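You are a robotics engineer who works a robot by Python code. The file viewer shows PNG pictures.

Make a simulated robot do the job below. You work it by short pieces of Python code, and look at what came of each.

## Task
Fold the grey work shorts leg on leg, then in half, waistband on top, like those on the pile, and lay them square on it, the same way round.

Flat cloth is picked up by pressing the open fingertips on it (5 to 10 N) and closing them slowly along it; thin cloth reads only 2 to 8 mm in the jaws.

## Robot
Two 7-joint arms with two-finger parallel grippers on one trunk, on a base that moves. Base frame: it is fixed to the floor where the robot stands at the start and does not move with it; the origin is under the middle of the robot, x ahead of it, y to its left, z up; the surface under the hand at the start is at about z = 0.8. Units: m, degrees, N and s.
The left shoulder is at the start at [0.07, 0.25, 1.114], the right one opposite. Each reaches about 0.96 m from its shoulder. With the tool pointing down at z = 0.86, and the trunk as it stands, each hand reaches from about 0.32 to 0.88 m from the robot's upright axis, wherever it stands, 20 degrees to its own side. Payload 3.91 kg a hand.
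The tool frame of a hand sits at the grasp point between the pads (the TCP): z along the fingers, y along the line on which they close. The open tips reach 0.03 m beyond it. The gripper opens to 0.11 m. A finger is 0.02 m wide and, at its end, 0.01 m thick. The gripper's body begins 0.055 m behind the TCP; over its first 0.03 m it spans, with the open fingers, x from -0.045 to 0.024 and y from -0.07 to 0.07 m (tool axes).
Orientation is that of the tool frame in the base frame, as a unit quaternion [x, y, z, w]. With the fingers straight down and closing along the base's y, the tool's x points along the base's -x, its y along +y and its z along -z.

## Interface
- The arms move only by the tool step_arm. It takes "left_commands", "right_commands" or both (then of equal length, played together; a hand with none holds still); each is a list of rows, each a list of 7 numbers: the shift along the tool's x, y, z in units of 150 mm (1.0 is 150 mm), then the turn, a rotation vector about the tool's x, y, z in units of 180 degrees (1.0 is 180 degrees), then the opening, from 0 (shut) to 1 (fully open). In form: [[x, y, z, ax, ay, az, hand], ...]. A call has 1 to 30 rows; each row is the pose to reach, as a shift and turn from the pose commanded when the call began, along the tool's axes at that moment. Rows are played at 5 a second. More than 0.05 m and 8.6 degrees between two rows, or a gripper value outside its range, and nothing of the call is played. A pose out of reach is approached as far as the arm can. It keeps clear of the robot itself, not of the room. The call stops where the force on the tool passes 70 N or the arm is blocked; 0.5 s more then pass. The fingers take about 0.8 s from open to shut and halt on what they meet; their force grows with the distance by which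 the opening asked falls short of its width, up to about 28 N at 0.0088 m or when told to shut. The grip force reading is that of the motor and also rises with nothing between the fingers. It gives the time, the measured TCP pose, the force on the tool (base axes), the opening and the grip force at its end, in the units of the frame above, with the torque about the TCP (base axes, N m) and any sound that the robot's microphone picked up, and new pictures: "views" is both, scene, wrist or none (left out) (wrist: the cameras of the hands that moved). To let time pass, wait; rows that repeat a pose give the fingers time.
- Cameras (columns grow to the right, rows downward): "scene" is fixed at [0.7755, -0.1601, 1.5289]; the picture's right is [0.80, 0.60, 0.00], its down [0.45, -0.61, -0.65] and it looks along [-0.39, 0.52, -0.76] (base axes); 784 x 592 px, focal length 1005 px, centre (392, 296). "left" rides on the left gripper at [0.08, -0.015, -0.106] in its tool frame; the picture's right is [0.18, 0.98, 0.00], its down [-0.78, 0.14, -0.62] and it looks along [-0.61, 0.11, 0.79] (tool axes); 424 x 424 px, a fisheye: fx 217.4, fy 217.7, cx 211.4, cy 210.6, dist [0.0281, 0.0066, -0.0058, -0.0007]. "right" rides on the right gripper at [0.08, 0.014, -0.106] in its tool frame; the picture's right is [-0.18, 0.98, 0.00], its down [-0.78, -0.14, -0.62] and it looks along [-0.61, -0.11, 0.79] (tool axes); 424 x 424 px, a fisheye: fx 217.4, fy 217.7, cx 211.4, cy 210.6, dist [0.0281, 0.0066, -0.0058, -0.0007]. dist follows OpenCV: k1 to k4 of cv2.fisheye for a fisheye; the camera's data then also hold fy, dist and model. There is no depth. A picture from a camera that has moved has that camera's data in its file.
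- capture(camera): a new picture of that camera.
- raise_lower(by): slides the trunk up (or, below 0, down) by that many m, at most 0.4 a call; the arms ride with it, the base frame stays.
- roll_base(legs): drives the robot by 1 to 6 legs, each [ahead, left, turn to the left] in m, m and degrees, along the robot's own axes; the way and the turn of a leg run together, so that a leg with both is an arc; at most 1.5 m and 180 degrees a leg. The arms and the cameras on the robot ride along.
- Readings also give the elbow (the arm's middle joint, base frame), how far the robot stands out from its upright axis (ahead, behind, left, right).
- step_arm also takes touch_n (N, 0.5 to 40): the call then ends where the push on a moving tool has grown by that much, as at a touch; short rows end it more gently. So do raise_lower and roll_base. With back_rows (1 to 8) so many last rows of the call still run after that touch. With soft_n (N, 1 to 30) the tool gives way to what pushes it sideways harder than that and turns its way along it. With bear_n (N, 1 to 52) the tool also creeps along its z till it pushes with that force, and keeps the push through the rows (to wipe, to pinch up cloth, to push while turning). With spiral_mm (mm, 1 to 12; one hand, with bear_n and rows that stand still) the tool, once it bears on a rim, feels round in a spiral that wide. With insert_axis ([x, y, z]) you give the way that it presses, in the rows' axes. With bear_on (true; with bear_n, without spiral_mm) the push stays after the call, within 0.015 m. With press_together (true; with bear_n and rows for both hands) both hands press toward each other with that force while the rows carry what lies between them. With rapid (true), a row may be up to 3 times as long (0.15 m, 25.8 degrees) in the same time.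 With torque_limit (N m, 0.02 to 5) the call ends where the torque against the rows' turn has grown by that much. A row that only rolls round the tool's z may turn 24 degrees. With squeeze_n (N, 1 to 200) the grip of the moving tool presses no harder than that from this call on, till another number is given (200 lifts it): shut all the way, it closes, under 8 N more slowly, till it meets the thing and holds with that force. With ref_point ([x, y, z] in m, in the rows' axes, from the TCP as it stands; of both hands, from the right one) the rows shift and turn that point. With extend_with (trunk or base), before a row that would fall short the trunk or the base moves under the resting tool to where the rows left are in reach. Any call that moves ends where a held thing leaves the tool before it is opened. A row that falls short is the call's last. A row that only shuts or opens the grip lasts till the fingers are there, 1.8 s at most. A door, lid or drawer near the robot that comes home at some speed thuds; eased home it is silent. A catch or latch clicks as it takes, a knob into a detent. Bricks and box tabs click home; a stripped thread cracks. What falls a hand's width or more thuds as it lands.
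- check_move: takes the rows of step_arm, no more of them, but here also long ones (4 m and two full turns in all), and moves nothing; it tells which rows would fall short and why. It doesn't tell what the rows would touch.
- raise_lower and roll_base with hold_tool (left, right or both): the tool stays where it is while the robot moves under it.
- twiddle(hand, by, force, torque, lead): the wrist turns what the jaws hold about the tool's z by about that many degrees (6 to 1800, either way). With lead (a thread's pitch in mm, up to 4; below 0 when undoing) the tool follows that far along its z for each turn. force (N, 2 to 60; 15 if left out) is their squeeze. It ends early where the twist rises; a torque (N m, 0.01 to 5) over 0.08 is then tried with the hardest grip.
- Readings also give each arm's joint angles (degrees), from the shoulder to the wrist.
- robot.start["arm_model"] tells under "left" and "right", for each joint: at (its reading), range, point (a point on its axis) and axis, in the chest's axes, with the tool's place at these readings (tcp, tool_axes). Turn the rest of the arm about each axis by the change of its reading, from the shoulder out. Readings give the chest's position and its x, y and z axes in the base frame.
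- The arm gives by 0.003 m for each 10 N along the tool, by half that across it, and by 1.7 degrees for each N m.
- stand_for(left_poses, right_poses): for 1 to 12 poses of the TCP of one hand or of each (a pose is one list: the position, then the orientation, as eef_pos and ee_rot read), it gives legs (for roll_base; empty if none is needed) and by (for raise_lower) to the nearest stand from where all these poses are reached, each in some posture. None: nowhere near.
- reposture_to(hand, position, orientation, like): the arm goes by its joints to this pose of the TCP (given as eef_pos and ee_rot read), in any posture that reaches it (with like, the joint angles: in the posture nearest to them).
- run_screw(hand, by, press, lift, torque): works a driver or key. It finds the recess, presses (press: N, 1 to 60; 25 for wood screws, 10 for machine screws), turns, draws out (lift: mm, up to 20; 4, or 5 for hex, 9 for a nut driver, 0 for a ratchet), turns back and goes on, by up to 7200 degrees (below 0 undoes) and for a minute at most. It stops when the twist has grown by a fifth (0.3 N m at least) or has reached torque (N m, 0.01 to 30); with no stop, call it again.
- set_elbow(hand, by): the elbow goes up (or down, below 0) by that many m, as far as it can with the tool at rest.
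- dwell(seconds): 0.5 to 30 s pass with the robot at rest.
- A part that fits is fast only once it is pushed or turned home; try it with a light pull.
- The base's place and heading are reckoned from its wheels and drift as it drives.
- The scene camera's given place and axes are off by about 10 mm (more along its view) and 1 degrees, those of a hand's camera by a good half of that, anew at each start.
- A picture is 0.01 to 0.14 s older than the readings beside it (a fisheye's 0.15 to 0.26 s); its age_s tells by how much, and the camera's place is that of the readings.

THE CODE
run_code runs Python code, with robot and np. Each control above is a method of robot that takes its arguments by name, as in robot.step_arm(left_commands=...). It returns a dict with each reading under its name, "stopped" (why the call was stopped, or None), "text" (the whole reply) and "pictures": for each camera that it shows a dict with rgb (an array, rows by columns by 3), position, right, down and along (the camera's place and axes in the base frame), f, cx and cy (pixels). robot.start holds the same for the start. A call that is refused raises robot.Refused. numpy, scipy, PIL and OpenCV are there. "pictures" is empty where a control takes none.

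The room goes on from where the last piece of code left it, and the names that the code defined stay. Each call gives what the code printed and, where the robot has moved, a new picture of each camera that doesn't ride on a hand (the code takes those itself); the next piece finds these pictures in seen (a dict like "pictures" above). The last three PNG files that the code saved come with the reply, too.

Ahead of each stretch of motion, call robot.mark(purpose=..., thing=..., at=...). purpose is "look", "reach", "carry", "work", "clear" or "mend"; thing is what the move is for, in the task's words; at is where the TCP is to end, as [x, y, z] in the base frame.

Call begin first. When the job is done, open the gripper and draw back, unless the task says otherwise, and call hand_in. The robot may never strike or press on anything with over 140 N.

Request:
begin()

```text
The code runs in /workdir/runs/start0.
time_s: 0.0
left_eef_pos: [0.5596, 0.4371, 1.0864]
left_ee_rot: [-0.001, 1.0, 0.003, 0.0]
left_ft_force: [0.0, 0.0, 0.0]
left_wrist_torque: [0.0, 0.0, 0.0]
left_opening: 0.1099
left_grip_force: 0.0
left_joint angles: [-28.5, 128.8, 27.1, 96.2, 122.5, -80.0, 22.1]
left_elbow: [0.209, 0.5561, 1.3322]
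right_eef_pos: [0.4985, -0.0549, 1.0605]
right_ee_rot: [-0.003, 1.0, 0.003, -0.001]
right_ft_force: [0.0, 0.0, 0.0]
right_wrist_torque: [0.0, 0.0, 0.0]
right_opening: 0.1099
right_grip_force: 0.1
right_joint angles: [102.4, 27.4, -83.3, 107.9, -75.7, 97.9, -98.2]
right_elbow: [0.4249, -0.417, 1.1948]
trunk travel left (down, up): [-0.549, 0.391]
robot x, y, heading: [0.0016, 0.0015, 0.2]
stands out: [0.61, 0.29, 0.64, 0.49]
chest position: [0.0041, 0.0012, 1.1136]
chest axes: [[1.0, 0.0, -0.0037], [0.0, 1.0, -0.0011], [0.0037, 0.0011, 1.0]]
at 0 s; pictures: scene
```

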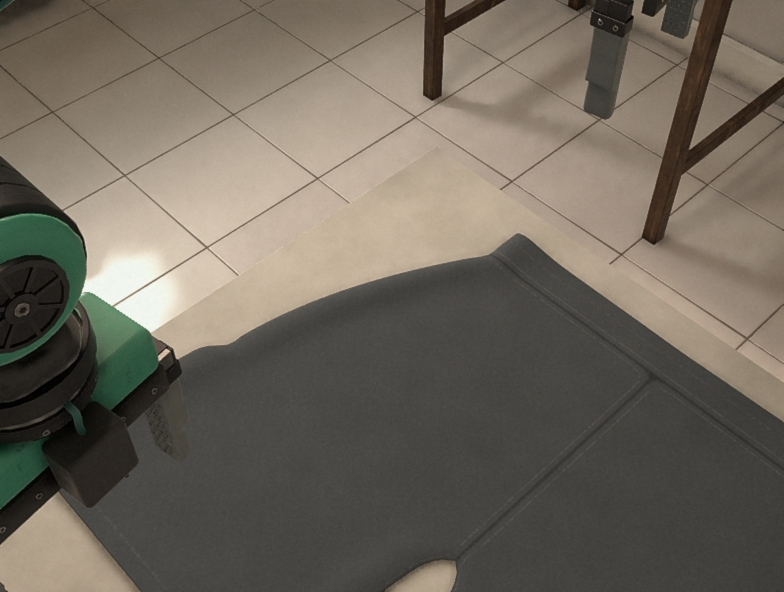

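```python
from PIL import Image
print(robot.start.keys())
P={}
for c in ['scene','left','right']:
    r=robot.capture(camera=c)
    p=r['pictures'][c]
    P[c]=p
    print(c,{k:v for k,v in p.items() if k!='rgb'})
    im=Image.fromarray(p['rgb'])
    if c!='scene': im=im.resize((1000,1000),Image.LANCZOS)
    im.save(f'{c}0.png')
print(r['text'])
print(robot.start['arm_model'])
```

```text
dict_keys(['stopped', 'text', 'time_s', 'left_eef_pos', 'left_ee_rot', 'left_ft_force', 'left_wrist_torque', 'left_opening', 'left_grip_force', 'left_joint angles', 'left_elbow', 'right_eef_pos', 'right_ee_rot', 'right_ft_force', 'right_wrist_torque', 'right_opening', 'right_grip_force', 'right_joint angles', 'right_elbow', 'trunk travel left (down, up)', 'robot x, y, heading', 'stands out', 'chest position', 'chest axes', 'pictures', 'arm_model'])
scene {'position': array([ 0.7755, -0.1601,  1.5289]), 'right': array([0.8036, 0.5951, 0.    ]), 'down': array([ 0.4522, -0.6106, -0.6501]), 'along': array([-0.3869,  0.5224, -0.7599]), 'f': 1004.9, 'cx': 392.0, 'cy': 296.0, 'age_s': 0.02}
left {'position': array([0.4799, 0.422 , 1.1921]), 'right': array([-0.1807,  0.9835,  0.0051]), 'down': array([0.7764, 0.1395, 0.6146]), 'along': array([ 0.6037,  0.115 , -0.7888]), 'f': 217.4, 'cx': 211.4, 'cy': 210.6, 'fy': 217.7, 'dist': array([ 0.0281,  0.0066, -0.0058, -0.0007]), 'model': 'fisheye', 'age_s': 0.211}
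right {'position': array([ 0.4175, -0.0421,  1.1659]), 'right': array([0.1709, 0.9853, 0.004 ]), 'down': array([ 0.7784, -0.1376,  0.6125]), 'along': array([ 0.6041, -0.1016, -0.7905]), 'f': 217.4, 'cx': 211.4, 'cy': 210.6, 'fy': 217.7, 'dist': array([ 0.0281,  0.0066, -0.0058, -0.0007]), 'model': 'fisheye', 'age_s': 0.257}
taken
{'left': {'at': [-28.53, 128.79, 27.11, 96.18, 122.52, -80.05, 22.07], 'range': [[-66.0, 170.0], [-23.0, 147.0], [-147.0, 147.0], [2.0, 144.0], [-164.0, 164.0], [-115.0, 115.0], [-172.0, 172.0]], 'point': [[0.0659, 0.1732, 0.0008], [0.0659, 0.2488, 0.0008], [0.1016, 0.3423, 0.0671], [0.2038, 0.5546, 0.2196], [0.3201, 0.526, 0.2103], [0.5502, 0.4335, 0.1679], [0.5506, 0.4339, 0.1129]], 'axis': [[0.0, -1.0, -0.0011], [0.8803, 0.0005, -0.4744], [-0.2972, -0.7788, -0.5523], [0.072, 0.5586, -0.8263], [-0.9146, 0.3675, 0.1687], [-0.3743, -0.9273, -0.0089], [-0.0071, -0.0067, 1.0]], 'slides': [False, False, False, False, False, False, False], 'tcp': [0.5515, 0.4348, -0.0221], 'tool_axes': [[-1.0, -0.0015, -0.0071], [-0.0016, 1.0, 0.0067], [0.0071, 0.0067, -1.0]]}, 'right': {'at': [102.4, 27.43, -83.32, 107.93, -75.68, 97.89, -98.19], 'range': [[-66.0, 170.0], [-23.0, 147.0], [-147.0, 147.0], [2.0, 144.0], [-164.0, 164.0], [-115.0, 115.0], [-172.0, 172.0]], 'point': [[0.0659, -0.1756, 0.0004], [0.0659, -0.2512, 0.0003], [0.1698, -0.3065, 0.0235], [0.4208, -0.4179, 0.0819], [0.4557, -0.3052, 0.104], [0.4895, -0.0585, 0.1404], [0.4898, -0.0581, 0.0854]], 'axis': [[0.0, -1.0, -0.0011], [0.2183, 0.001, -0.9759], [0.8662, -0.4608, 0.1933], [-0.2691, -0.1043, 0.9574], [0.134, 0.9804, 0.1445], [-0.9907, 0.1362, -0.0053], [0.0062, 0.0066, -1.0]], 'slides': [False, False, False, False, False, False, False], 'tcp': [0.4906, -0.0572, -0.0496], 'tool_axes': [[-1.0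, -0.0062, -0.0063], [-0.0063, 1.0, 0.0066], [0.0062, 0.0066, -1.0]]}}
at 0 s; pictures: scene0.png, left0.png, right0.png
```

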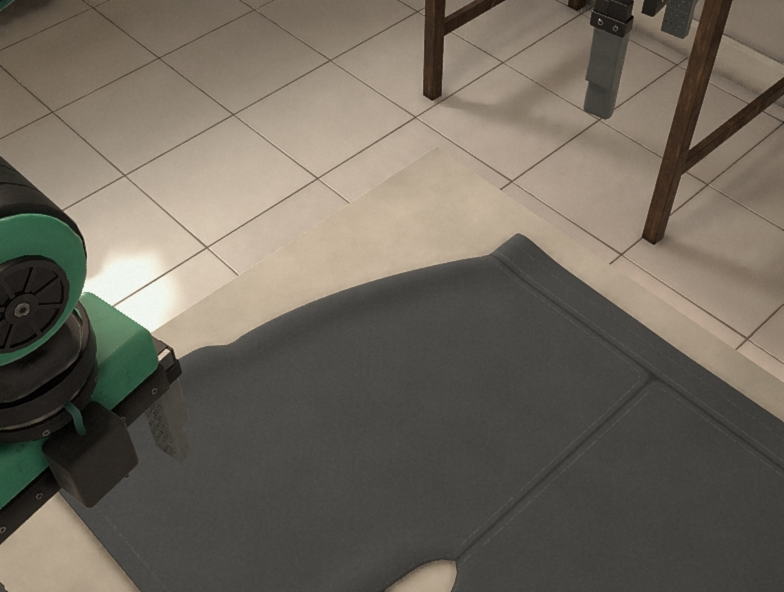

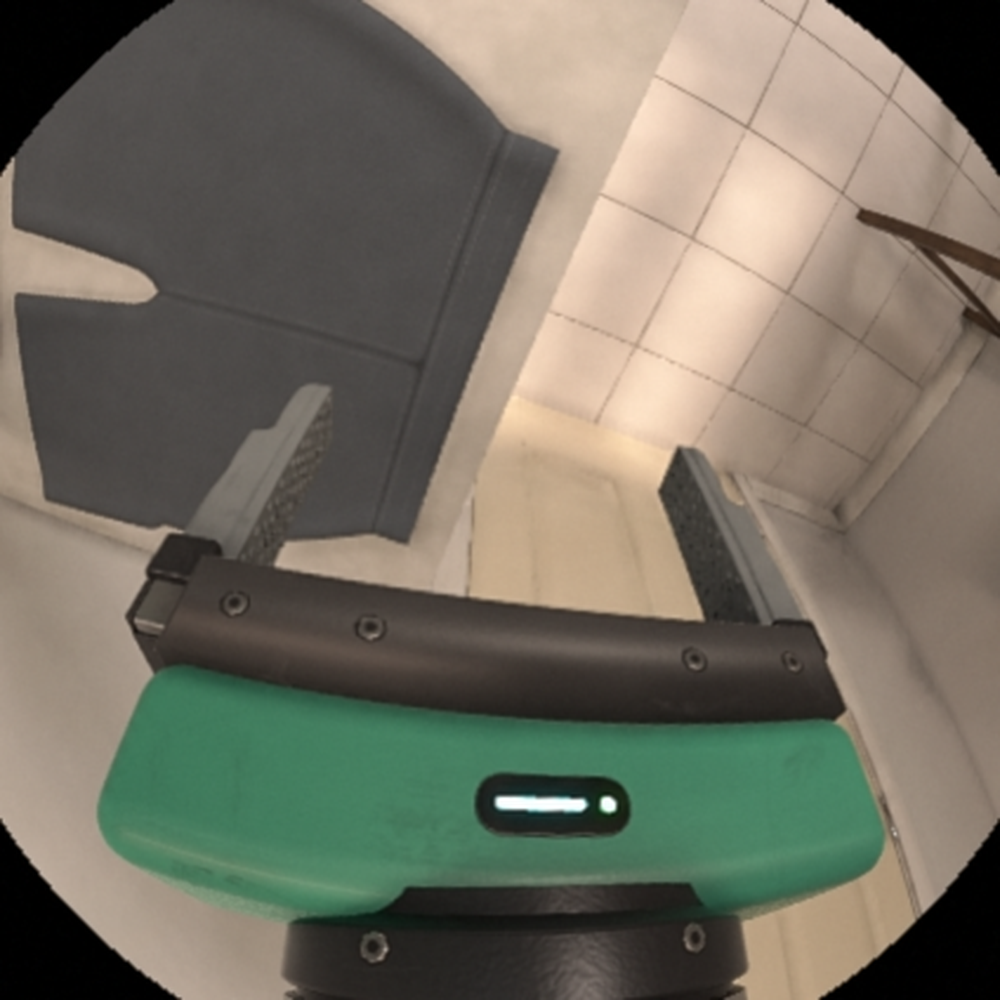

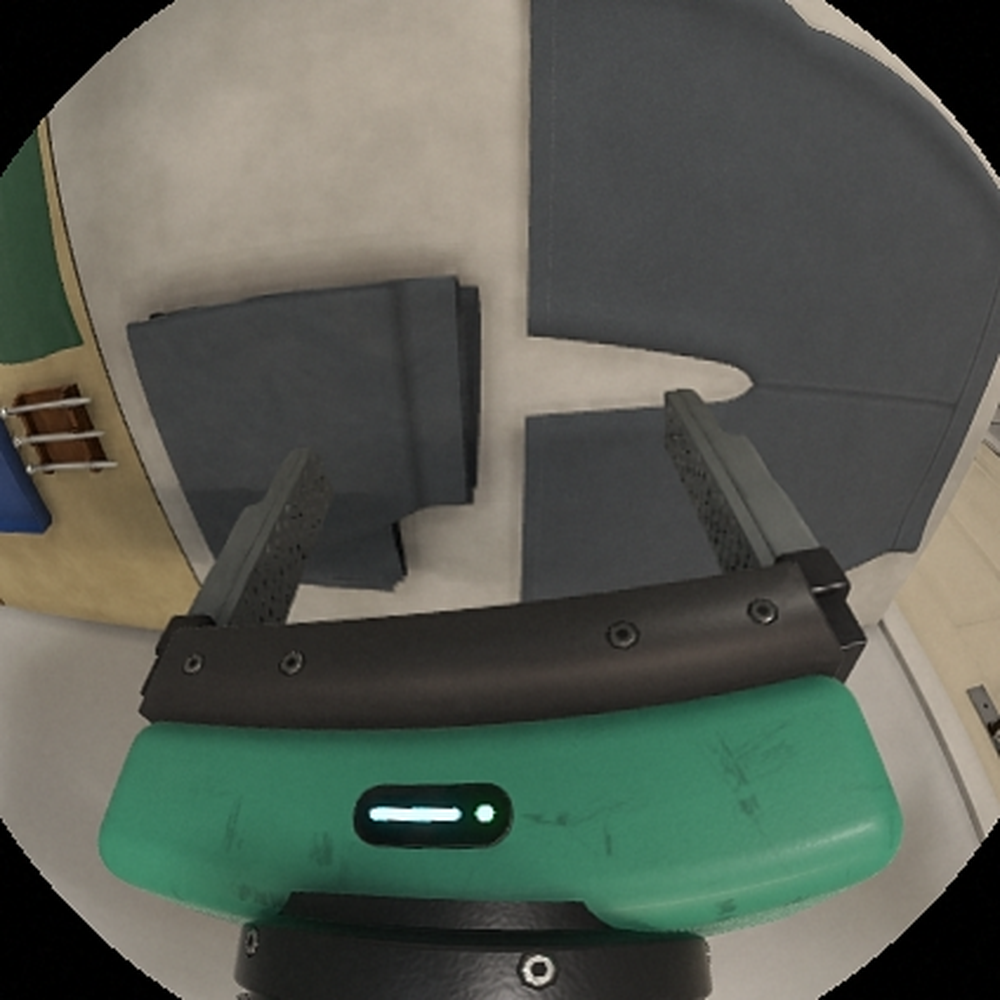

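```python
import cv2
from PIL import ImageDraw
def proj(p,X):
    X=np.asarray(X,float); d=X-p['position']
    x=d@p['right'];y=d@p['down'];z=d@p['along']
    if p.get('model')=='fisheye':
        r=np.hypot(x,y); th=np.arctan2(r,z); k=p['dist']
        td=th*(1+k[0]*th**2+k[1]*th**4+k[2]*th**6+k[3]*th**8)
        s=td/np.maximum(r,1e-9)
        u=p['cx']+p['f']*x*s; v=p['cy']+p['fy']*y*s
        u=np.where(th<1.45,u,-99)
    else:
        u=p['cx']+p['f']*x/z; v=p['cy']+p['f']*y/z
        u=np.where(z>0,u,-99)
    return np.stack([u,v],-1)
def ray(p,u,v):
    if p.get('model')=='fisheye':
        a=(u-p['cx'])/p['f'];b=(v-p['cy'])/p['fy'];td=np.hypot(a,b);th=td;k=p['dist']
        for i in range(20): th=td/(1+k[0]*th**2+k[1]*th**4+k[2]*th**6+k[3]*th**8)
        s=np.sin(th)/max(td,1e-9); d=a*s*p['right']+b*s*p['down']+np.cos(th)*p['along']
    else:
        d=(u-p['cx'])/p['f']*p['right']+(v-p['cy'])/p['f']*p['down']+p['along']
    return d/np.linalg.norm(d)
def back(p,u,v,z=0.8):
    d=ray(p,u,v); return p['position']+d*(z-p['position'][2])/d[2]
def tri(obs):
    A=np.zeros((3,3));b=np.zeros(3)
    for p,u,v in obs:
        d=ray(p,u,v);M=np.eye(3)-np.outer(d,d);A+=M;b+=M@p['position']
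    X=np.linalg.solve(A,b)
    return X,[np.linalg.norm(np.cross(X-p['position'],ray(p,u,v))) for p,u,v in obs]
def ortho(p,name=None,z=0.8,xr=(0.15,1.15),yr=(-0.6,0.6),res=0.001,grid=0.1,gain=1.0):
    xs=np.arange(xr[1],xr[0],-res);ys=np.arange(yr[1],yr[0],-res)
    X,Y=np.meshgrid(xs,ys,indexing='ij')
    uv=proj(p,np.stack([X,Y,np.full_like(X,z)],-1)).astype(np.float32)
    im=cv2.remap(p['rgb'],uv[...,0],uv[...,1],cv2.INTER_CUBIC)
    im=np.clip(im.astype(float)*gain,0,255).astype(np.uint8)
    I=Image.fromarray(im);D=ImageDraw.Draw(I,'RGBA')
    if grid:
        for x in np.arange(np.ceil(xr[0]/grid)*grid,xr[1],grid):
            r=(xr[1]-x)/res;D.line([(0,r),(I.width,r)],fill=(255,255,0,70));D.text((2,r),f'{x:.2f}',fill=(255,0,0))
        for y in np.arange(np.ceil(yr[0]/grid)*grid,yr[1],grid):
            c=(yr[1]-y)/res;D.line([(c,0),(c,I.height)],fill=(255,255,0,70));D.text((c+2,2),f'{y:.2f}',fill=(255,0,0))
    if name:I.save(name)
    return I
for c in P: ortho(P[c],f'o_{c}.png',gain=1.3)
```

```text
at 0 s; pictures: o_scene.png, o_left.png, o_right.png
```

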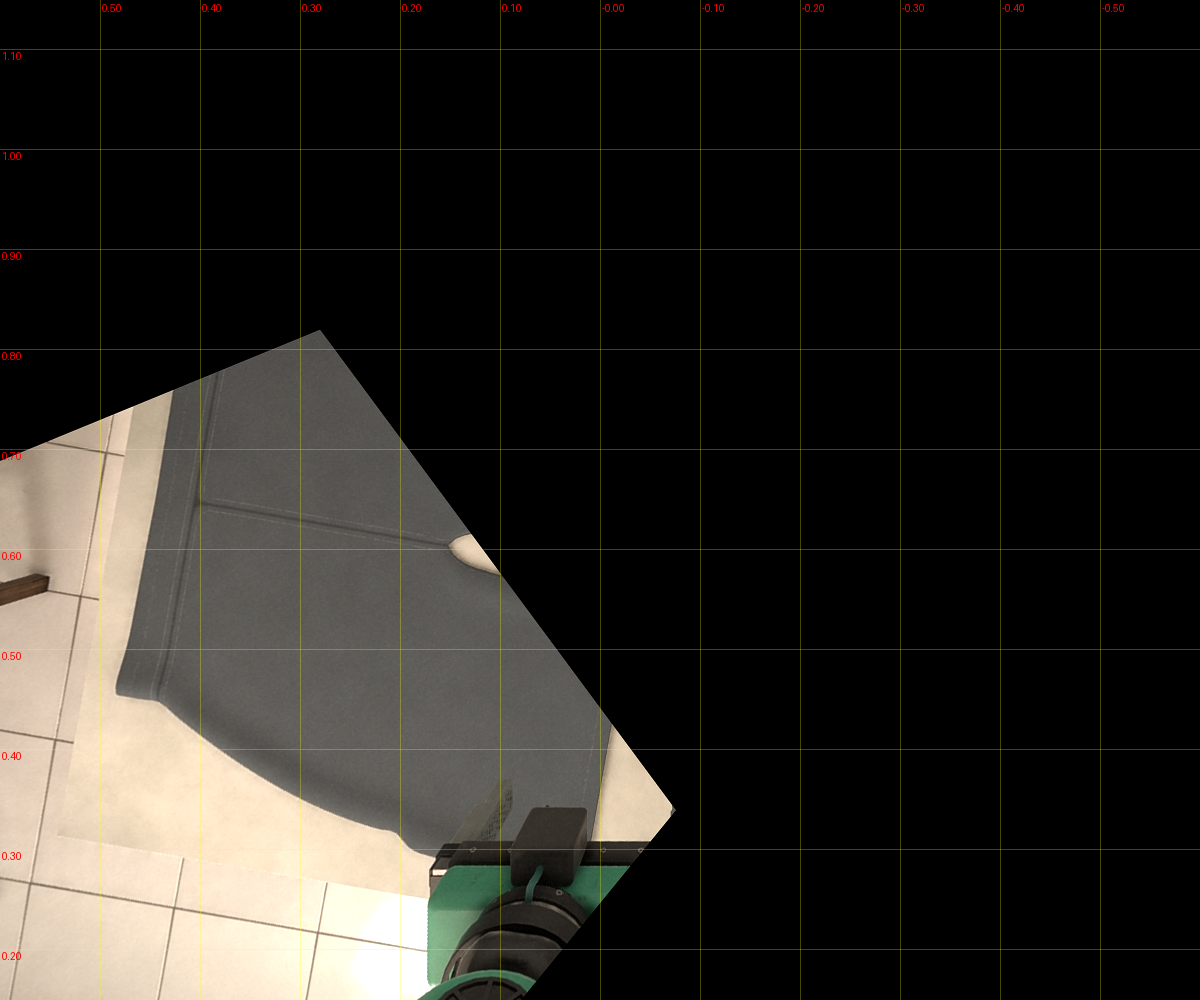

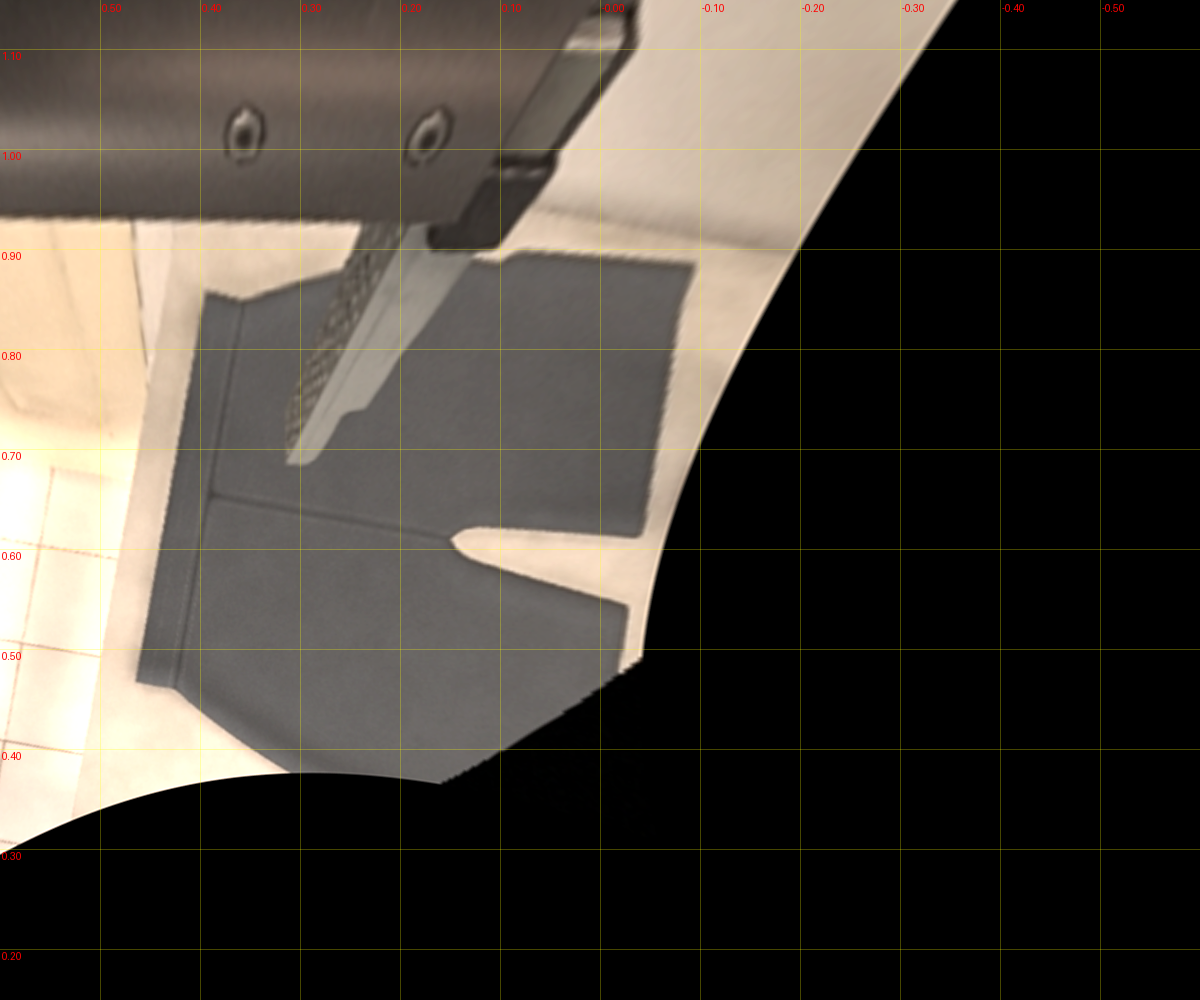

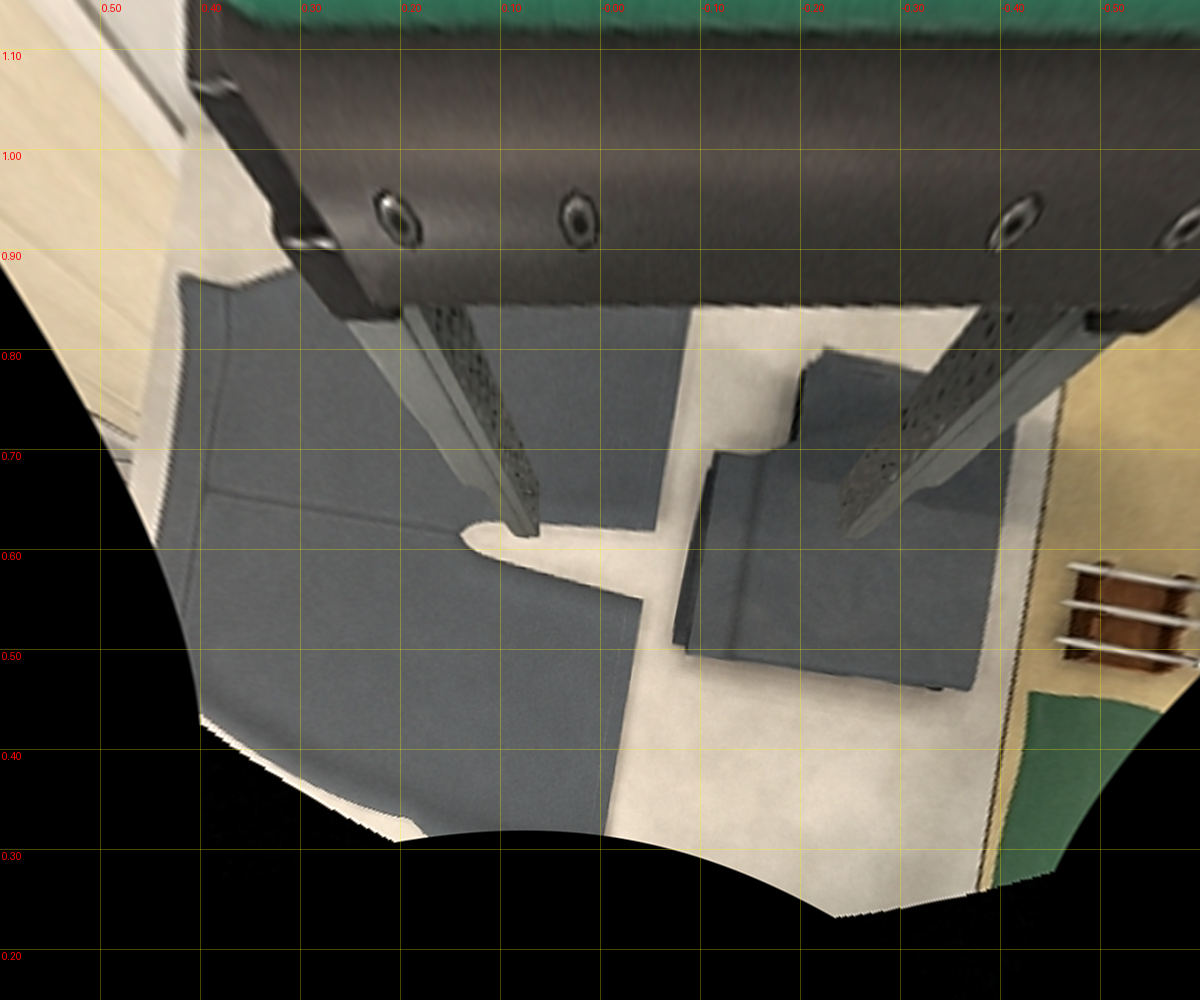

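```python
ims=[robot.capture(camera='right')['pictures']['right'] for i in range(8)]
pr=dict(ims[0]); pr['rgb']=np.mean([i['rgb'] for i in ims],0).astype(np.uint8)
ims=[robot.capture(camera='left')['pictures']['left'] for i in range(8)]
pl=dict(ims[0]); pl['rgb']=np.mean([i['rgb'] for i in ims],0).astype(np.uint8)
def crop(p,box,name,s=6,gain=1.0,gamma=1.0):
    a=p['rgb'][box[1]:box[3],box[0]:box[2]].astype(float)
    a=np.clip(255*(a*gain/255)**gamma,0,255).astype(np.uint8)
    I=Image.fromarray(a).resize((a.shape[1]*s,a.shape[0]*s),Image.BICUBIC)
    D=ImageDraw.Draw(I)
    for u in range((box[0]+9)//10*10,box[2],10):
        c=(u-box[0]+.5)*s; D.line([(c,0),(c,5)],fill=(255,0,0))
        if u%20==0: D.text((c+2,5),str(u),fill=(255,0,0))
    for v in range((box[1]+9)//10*10,box[3],10):
        c=(v-box[1]+.5)*s; D.line([(0,c),(5,c)],fill=(255,0,0))
        if v%20==0: D.text((6,c-5),str(v),fill=(255,0,0))
    I.save(name)
crop(pr,(40,100,240,270),'c1.png',gain=2.2)
crop(pl,(0,130,220,260),'c2.png',s=5,gain=1.5)
```

```text
at 0 s; pictures: c1.png, c2.png
```

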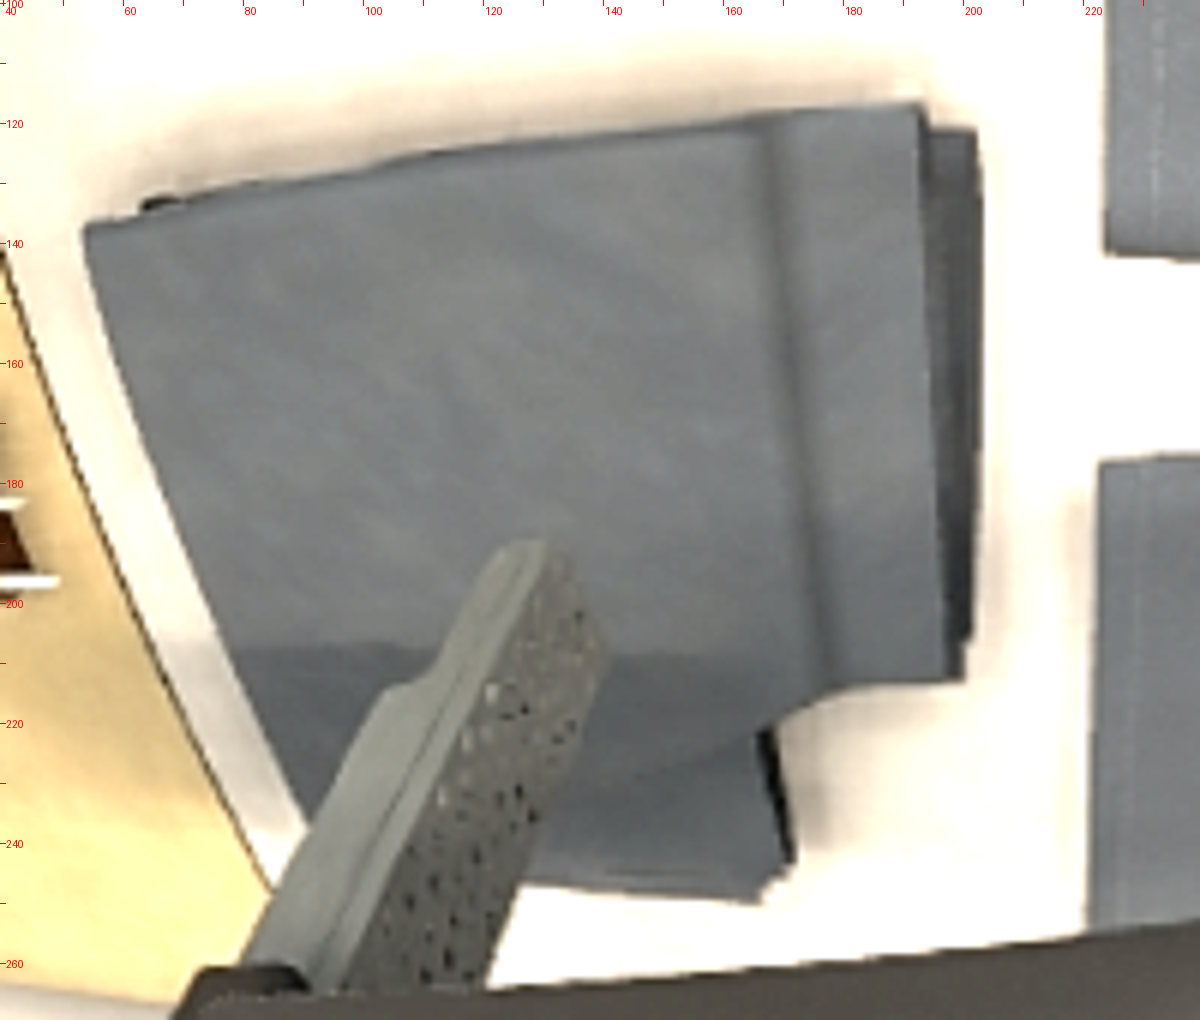

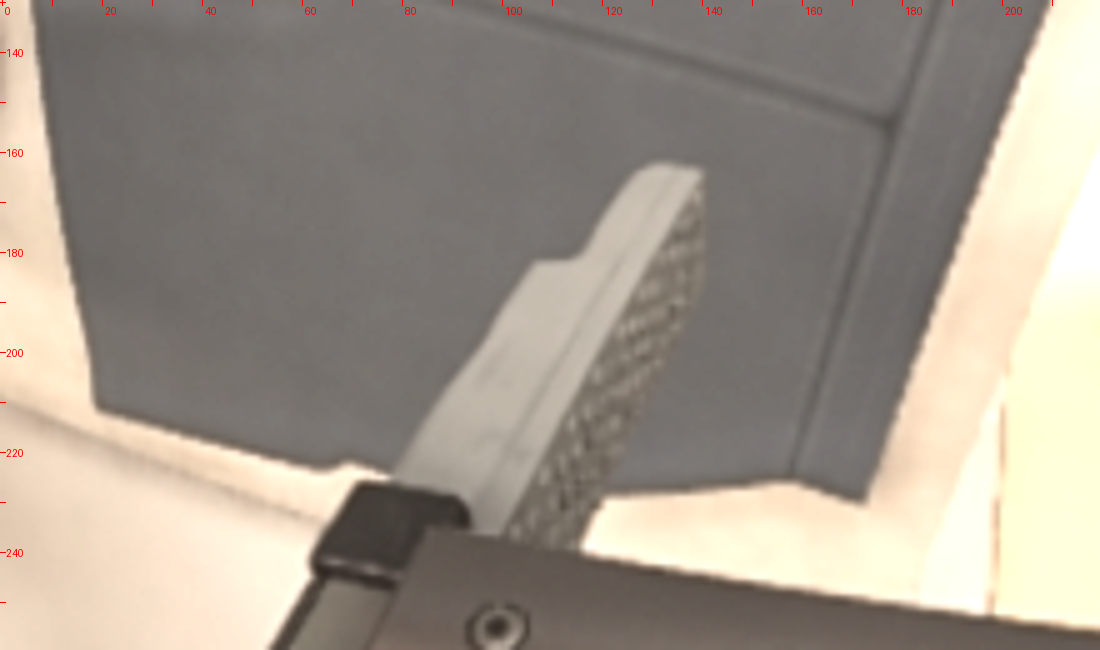

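```python
ims=[robot.capture(camera='scene')['pictures']['scene'] for i in range(8)]
ps=dict(ims[0]); ps['rgb']=np.mean([i['rgb'] for i in ims],0).astype(np.uint8)
crop(ps,(380,200,680,420),'c1.png',s=4,gain=2.0)
crop(ps,(20,320,520,592),'c2.png',s=2,gain=2.0)
crop(pr,(200,0,424,260),'c3.png',s=4,gain=2.0)
```

```text
at 0 s; pictures: c1.png, c2.png, c3.png
```

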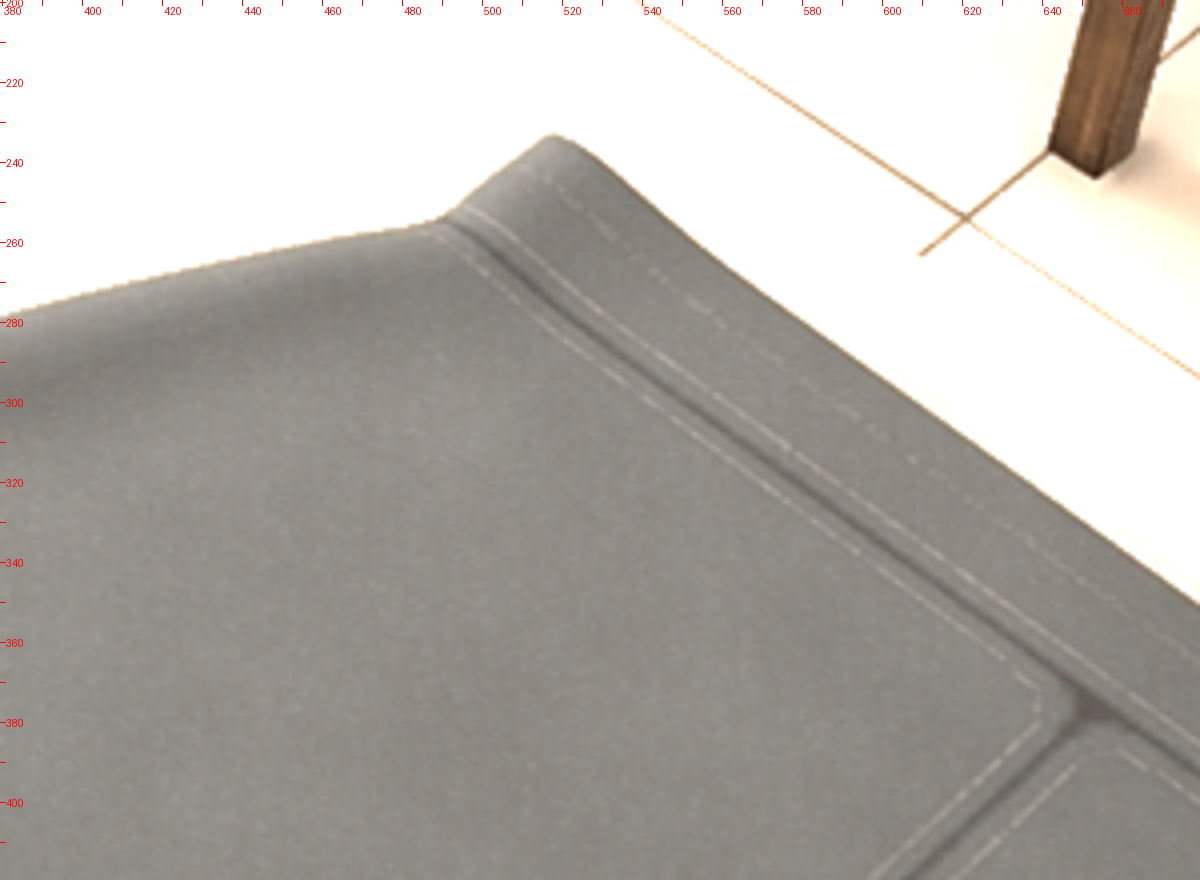

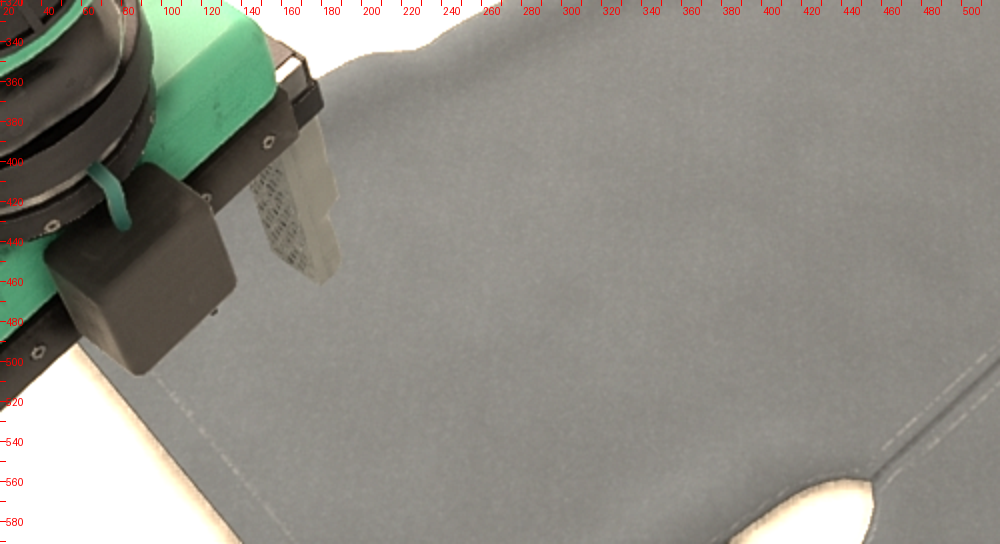

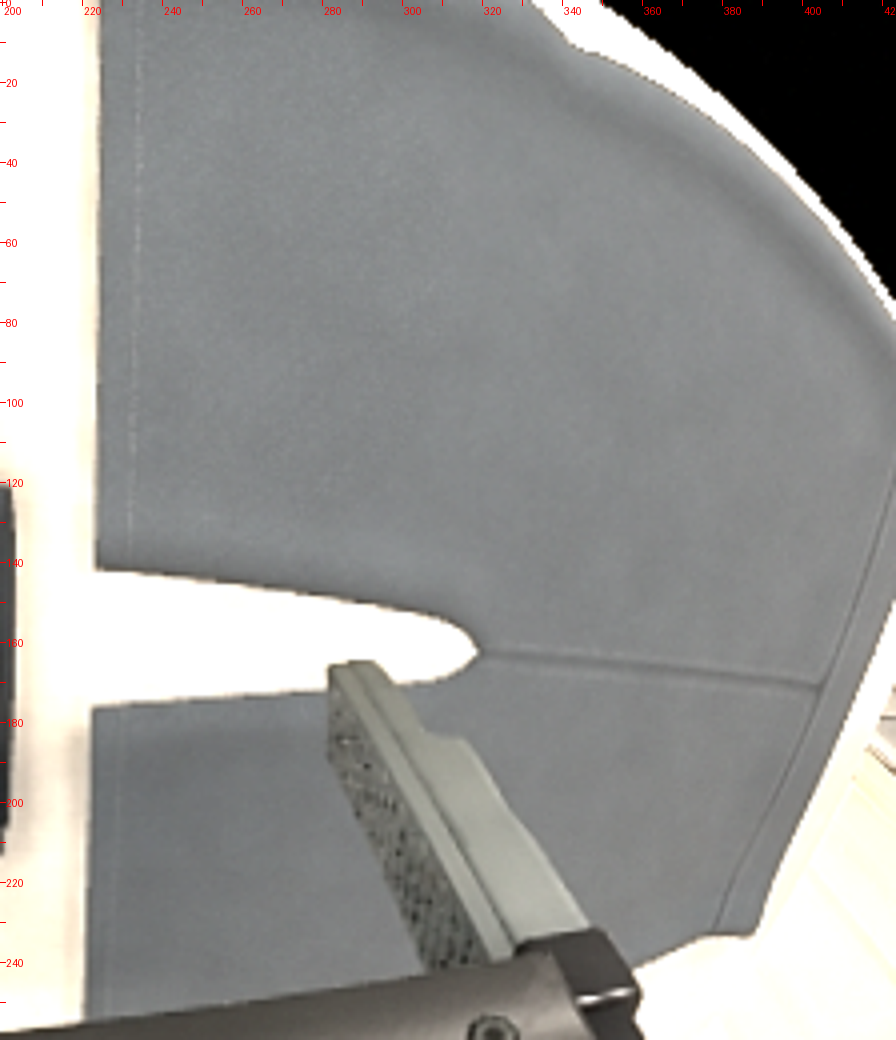

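```python
from scipy.spatial.transform import Rotation as Rot, Slerp
np.set_printoptions(precision=4,suppress=True)
crop(pl,(0,0,260,170),'c1.png',s=4,gain=1.5)
print('crotch',tri([(ps,456.5,561),(pl,67.3,123.3),(pr,318.8,162)]))
print('junction',tri([(ps,652,377),(pl,177.5,154),(pr,404,171)]))
print('near waist',tri([(ps,518,233),(pl,236.3,63.5)]))
print('far waist',tri([(pr,387.5,233),(pl,172.3,229.7)]))
print('near inner hem',tri([(pr,223.5,141.3),(pl,5.5,95.5)]))
print('far inner hem',tri([(pr,222.5,176),(pl,6.3,124)]))
for n,p,uv in [('far hem',pl,(19,211)),('wall1',pl,(20,216.5)),('wall2',pl,(60,233))]:
    print(n,back(p,*uv,0.8))
R0=np.array([[-1,0,0],[0,1,0],[0,0,-1.]])
AX=np.radians(9.8)
U=np.array([np.sin(AX),np.cos(AX),0]);V=np.array([np.cos(AX),-np.sin(AX),0]);Z=np.array([0,0,1.])
C=np.array([0.610,0.147,0])
def W(u,v,z): return C+u*U+v*V+z*Z
def uv_(X): d=np.asarray(X)-C; return np.array([d@U,d@V,X[2]])
def ori(yaw=0,tv=0,tu=0):
    # yaw about vertical from table-aligned default; tv: fingers point toward +v; tu: fingers point toward +u
    R=Rot.from_euler('z',np.radians(yaw)-AX).as_matrix()@R0
    R=Rot.from_rotvec(-U*np.radians(tv)).as_matrix()@R
    R=Rot.from_rotvec(V*np.radians(tu)).as_matrix()@R
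    return R
print(ori(-90,30)[:,2],ori(0,0,30)[:,2])
S=robot.start
CMD={h:(np.array(S[h+'_eef_pos']),Rot.from_quat(S[h+'_ee_rot']).as_matrix()) for h in ['left','right']}
def row(h,p,R,o,base=None):
    p0,Rb=base or CMD[h]
    return [*(Rb.T@(p-p0)/0.15),*(Rot.from_matrix(Rb.T@R).as_rotvec()/np.pi),float(o)]
def tcp(tip,R): return tip-0.03*R[:,2]
def foldpose(u,r,ph,tv,yaw=-90):
    R=ori(yaw,tv); return tcp(W(u,-r*np.cos(np.radians(ph)),0.805+r*np.sin(np.radians(ph))),R),R
L=[];Rr=[]
for ph,tv in [(0,0),(30,0),(60,5),(90,15),(120,25),(150,30),(175,30)]:
    L.append(row('left',*foldpose(0.27,0.17,ph,tv),0.5));Rr.append(row('right',*foldpose(-0.17,0.285,ph,tv),0.5))
print(robot.check_move(left_commands=L,right_commands=Rr)['text'])
```

```text
crotch (array([0.6116, 0.1476, 0.7996]), [np.float64(0.006729059509394818), np.float64(0.00316133607078543), np.float64(0.007864916241927169)])
junction (array([0.652 , 0.3894, 0.8085]), [np.float64(0.005745664322206385), np.float64(0.0011394825599860786), np.float64(0.006183899254576438)])
near waist (array([0.4692, 0.4607, 0.8266]), [np.float64(0.0008981997780002116), np.float64(0.0008981997780001146)])
far waist (array([0.8463, 0.3947, 0.8164]), [np.float64(0.004211455104757432), np.float64(0.004211455104757347)])
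near inner hem (array([ 0.5497, -0.0414,  0.7884]), [np.float64(0.003810852830252849), np.float64(0.0038108528302527897)])
far inner hem (array([ 0.6203, -0.0537,  0.7892]), [np.float64(0.003657073395866474), np.float64(0.003657073395866244)])
far hem [ 0.8842 -0.0924  0.8   ]
wall1 [ 0.9073 -0.0988  0.8   ]
wall2 [0.9422 0.0521 0.8   ]
[ 0.4927 -0.0851 -0.866 ] [ 0.0851  0.4927 -0.866 ]
left hand would fall short: row 7 (row 7: joint 1, 2 at its end (1 is at the shoulder); short by 0.036 m and 0.0 degrees; another posture of the arm reaches the last pose; with extend_with the robot looks for a place from which the rows are in reach)
at 0 s; pictures: scene, c1.png
```

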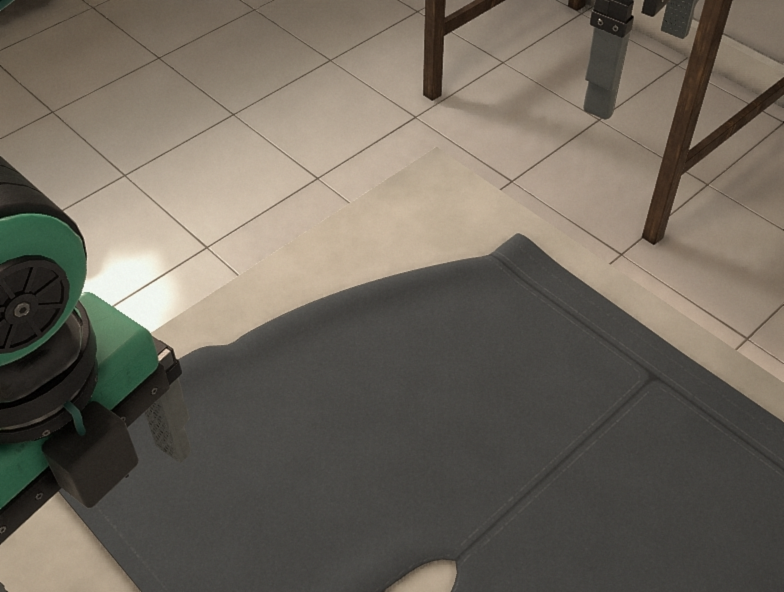

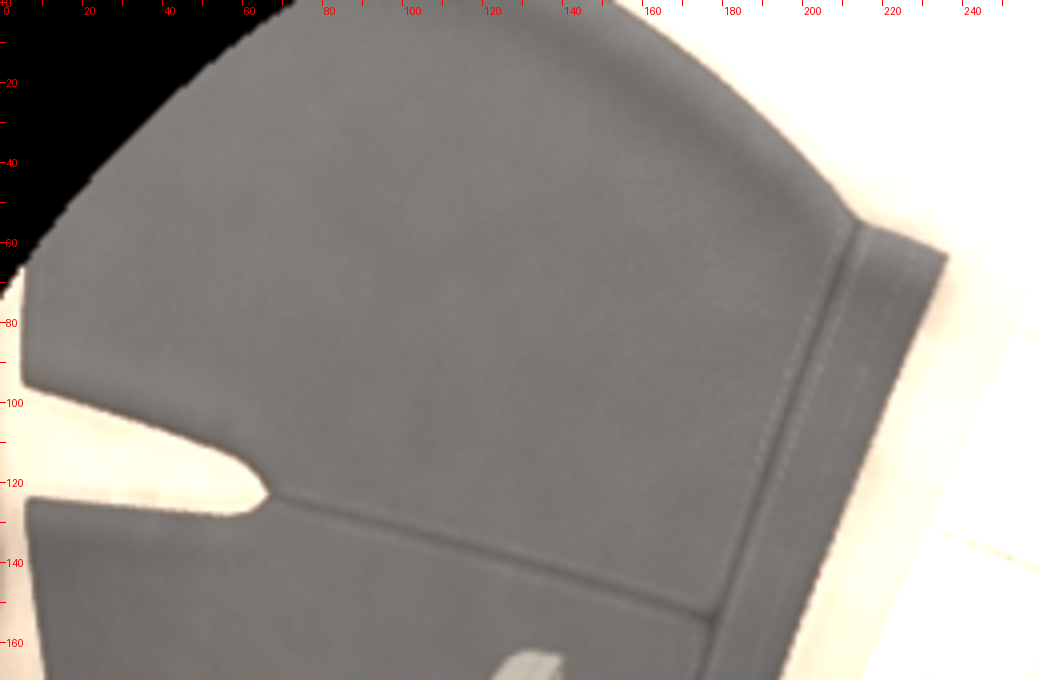

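```python
from scipy.optimize import least_squares
AM=S['arm_model']
CH=(np.array(S['chest position']),np.array(S['chest axes']).T)
def fk(h,q,ch=None,allpts=False):
    ch=ch or CH
    m=AM[h];R=np.eye(3);t=np.zeros(3);pts=[]
    for i in range(7):
        a=np.array(m['axis'][i]);a/=np.linalg.norm(a);p=np.array(m['point'][i])
        pts.append(ch[0]+ch[1]@(R@p+t))
        Ri=Rot.from_rotvec(a*np.radians(q[i]-m['at'][i])).as_matrix()
        t=R@(p-Ri@p)+t;R=R@Ri
    P_=ch[0]+ch[1]@(R@np.array(m['tcp'])+t);RR=ch[1]@R@np.array(m['tool_axes']).T
    return (P_,RR,np.array(pts)) if allpts else (P_,RR)
def ik(h,p,R,q0,ch=None,w=0.0003,wl=0.004):
    rg=np.array(AM[h]['range']);mid=rg.mean(1);hw=(rg[:,1]-rg[:,0])/2
    def f(q):
        P_,RR=fk(h,q,ch)
        return np.r_[(P_-p)*10,Rot.from_matrix(RR@R.T).as_rotvec()*2,w*(q-q0)*0.3,wl*((q-mid)/hw)**5*3]
    r=least_squares(f,np.clip(q0,rg[:,0]+1,rg[:,1]-1),bounds=(rg[:,0],rg[:,1]))
    P_,RR=fk(h,r.x,ch)
    return r.x,np.linalg.norm(P_-p)
for h in ['left','right']: print(fk(h,S[h+'_joint angles'],allpts=True))
def trace(h,poses,q0,ch=None):
    q=np.array(q0,float)
    for p,R in poses:
        q,e=ik(h,p,R,q,ch); print(np.round(q),'err %.3f'%e,'elbow',fk(h,q,ch,True)[2][3].round(2))
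    return q
ph_tv=[(0,0),(30,0),(60,5),(90,15),(120,25),(150,30),(175,30)]
LP=[foldpose(0.27,0.17,ph,tv) for ph,tv in ph_tv];RP=[foldpose(-0.17,0.285,ph,tv) for ph,tv in ph_tv]
print('left cur');trace('left',LP,S['left_joint angles'])
print('left alt');trace('left',LP,[50,50,60,100,70,-80,-60])
print('right');trace('right',RP,S['right_joint angles'])
```

```text
(array([0.5556, 0.4359, 1.0891]), array([[-1.    , -0.0018,  0.0045],
       [-0.0017,  1.    ,  0.0058],
       [-0.0045,  0.0058, -1.    ]]), array([[0.07  , 0.1744, 1.114 ],
       [0.07  , 0.25  , 1.1139],
       [0.1059, 0.3436, 1.18  ],
       [0.2086, 0.556 , 1.332 ],
       [0.3249, 0.5274, 1.3223],
       [0.5548, 0.4348, 1.2791],
       [0.5551, 0.4351, 1.2241]]))
(array([ 0.4946, -0.0559,  1.0624]), array([[-1.    , -0.0065,  0.0029],
       [-0.0064,  1.    ,  0.0056],
       [-0.003 ,  0.0056, -1.    ]]), array([[ 0.07  , -0.1744,  1.1139],
       [ 0.07  , -0.25  ,  1.1139],
       [ 0.174 , -0.3052,  1.1368],
       [ 0.4253, -0.4164,  1.1944],
       [ 0.4603, -0.3037,  1.2163],
       [ 0.4942, -0.057 ,  1.2524],
       [ 0.4943, -0.0566,  1.1974]]))
left cur
[-45. 121.  16. 111. 101. -52. -66.] err 0.000 elbow [0.23 0.59 1.25]
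[-37. 121.  20. 109. 108. -63. -70.] err 0.000 elbow [0.21 0.59 1.27]
[-39. 125.  29. 101. 112. -66. -72.] err 0.000 elbow [0.23 0.57 1.29]
[-45. 129.  35.  92. 113. -59. -74.] err 0.000 elbow [0.27 0.55 1.29]
[-54. 135.  37.  83. 112. -45. -75.] err 0.000 elbow [0.32 0.52 1.27]
[-65. 141.  37.  73. 116. -34. -78.] err 0.000 elbow [0.37 0.49 1.24]
[-66. 147.  25.  73. 128. -20. -83.] err 0.027 elbow [0.39 0.46 1.24]
left alt
[ 31.  68. -32. 111.  73. -97. -68.] err 0.000 elbow [0.16 0.62 0.99]
[ 63.  73. -58. 109.  84. -98. -66.] err 0.000 elbow [0.2  0.63 1.06]
[ 87.  68. -78. 101.  89. -95. -67.] err 0.000 elbow [0.24 0.61 1.11]
[ 94.  62. -85.  92.  87. -85. -69.] err 0.000 elbow [0.28 0.59 1.13]
[ 90.  56. -84.  83.  81. -72. -71.] err 0.000 elbow [0.31 0.57 1.12]
[ 83.  49. -84.  73.  77. -61. -74.] err 0.000 elbow [0.35 0.54 1.08]
[ 77.  44. -83.  65.  76. -55. -77.] err 0.000 elbow [0.36 0.51 1.05]
right
[  84.   10. -101.  128. -103.   84.   39.] err 0.000 elbow [ 0.46 -0.3   1.07]
[105.  14. -93. 126. -78.  82.  31.] err 0.000 elbow [ 0.45 -0.33  1.21]
[119.  19. -96. 112. -68.  85.  11.] err 0.000 elbow [ 0.41 -0.36  1.3 ]
[ 122.   19. -103.   96.  -75.   84.   -6.] err 0.000 elbow [ 0.4  -0.36  1.32]
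[ 113.   16. -105.   80.  -90.   79.  -17.] err 0.000 elbow [ 0.43 -0.34  1.26]
[  99.   12. -104.   63. -104.   70.  -24.] err 0.000 elbow [ 0.46 -0.31  1.17]
[  87.    7. -102.   49. -111.   62.  -29.] err 0.000 elbow [ 0.47 -0.28  1.09]
at 0 s; pictures: none, as the robot has not moved
```

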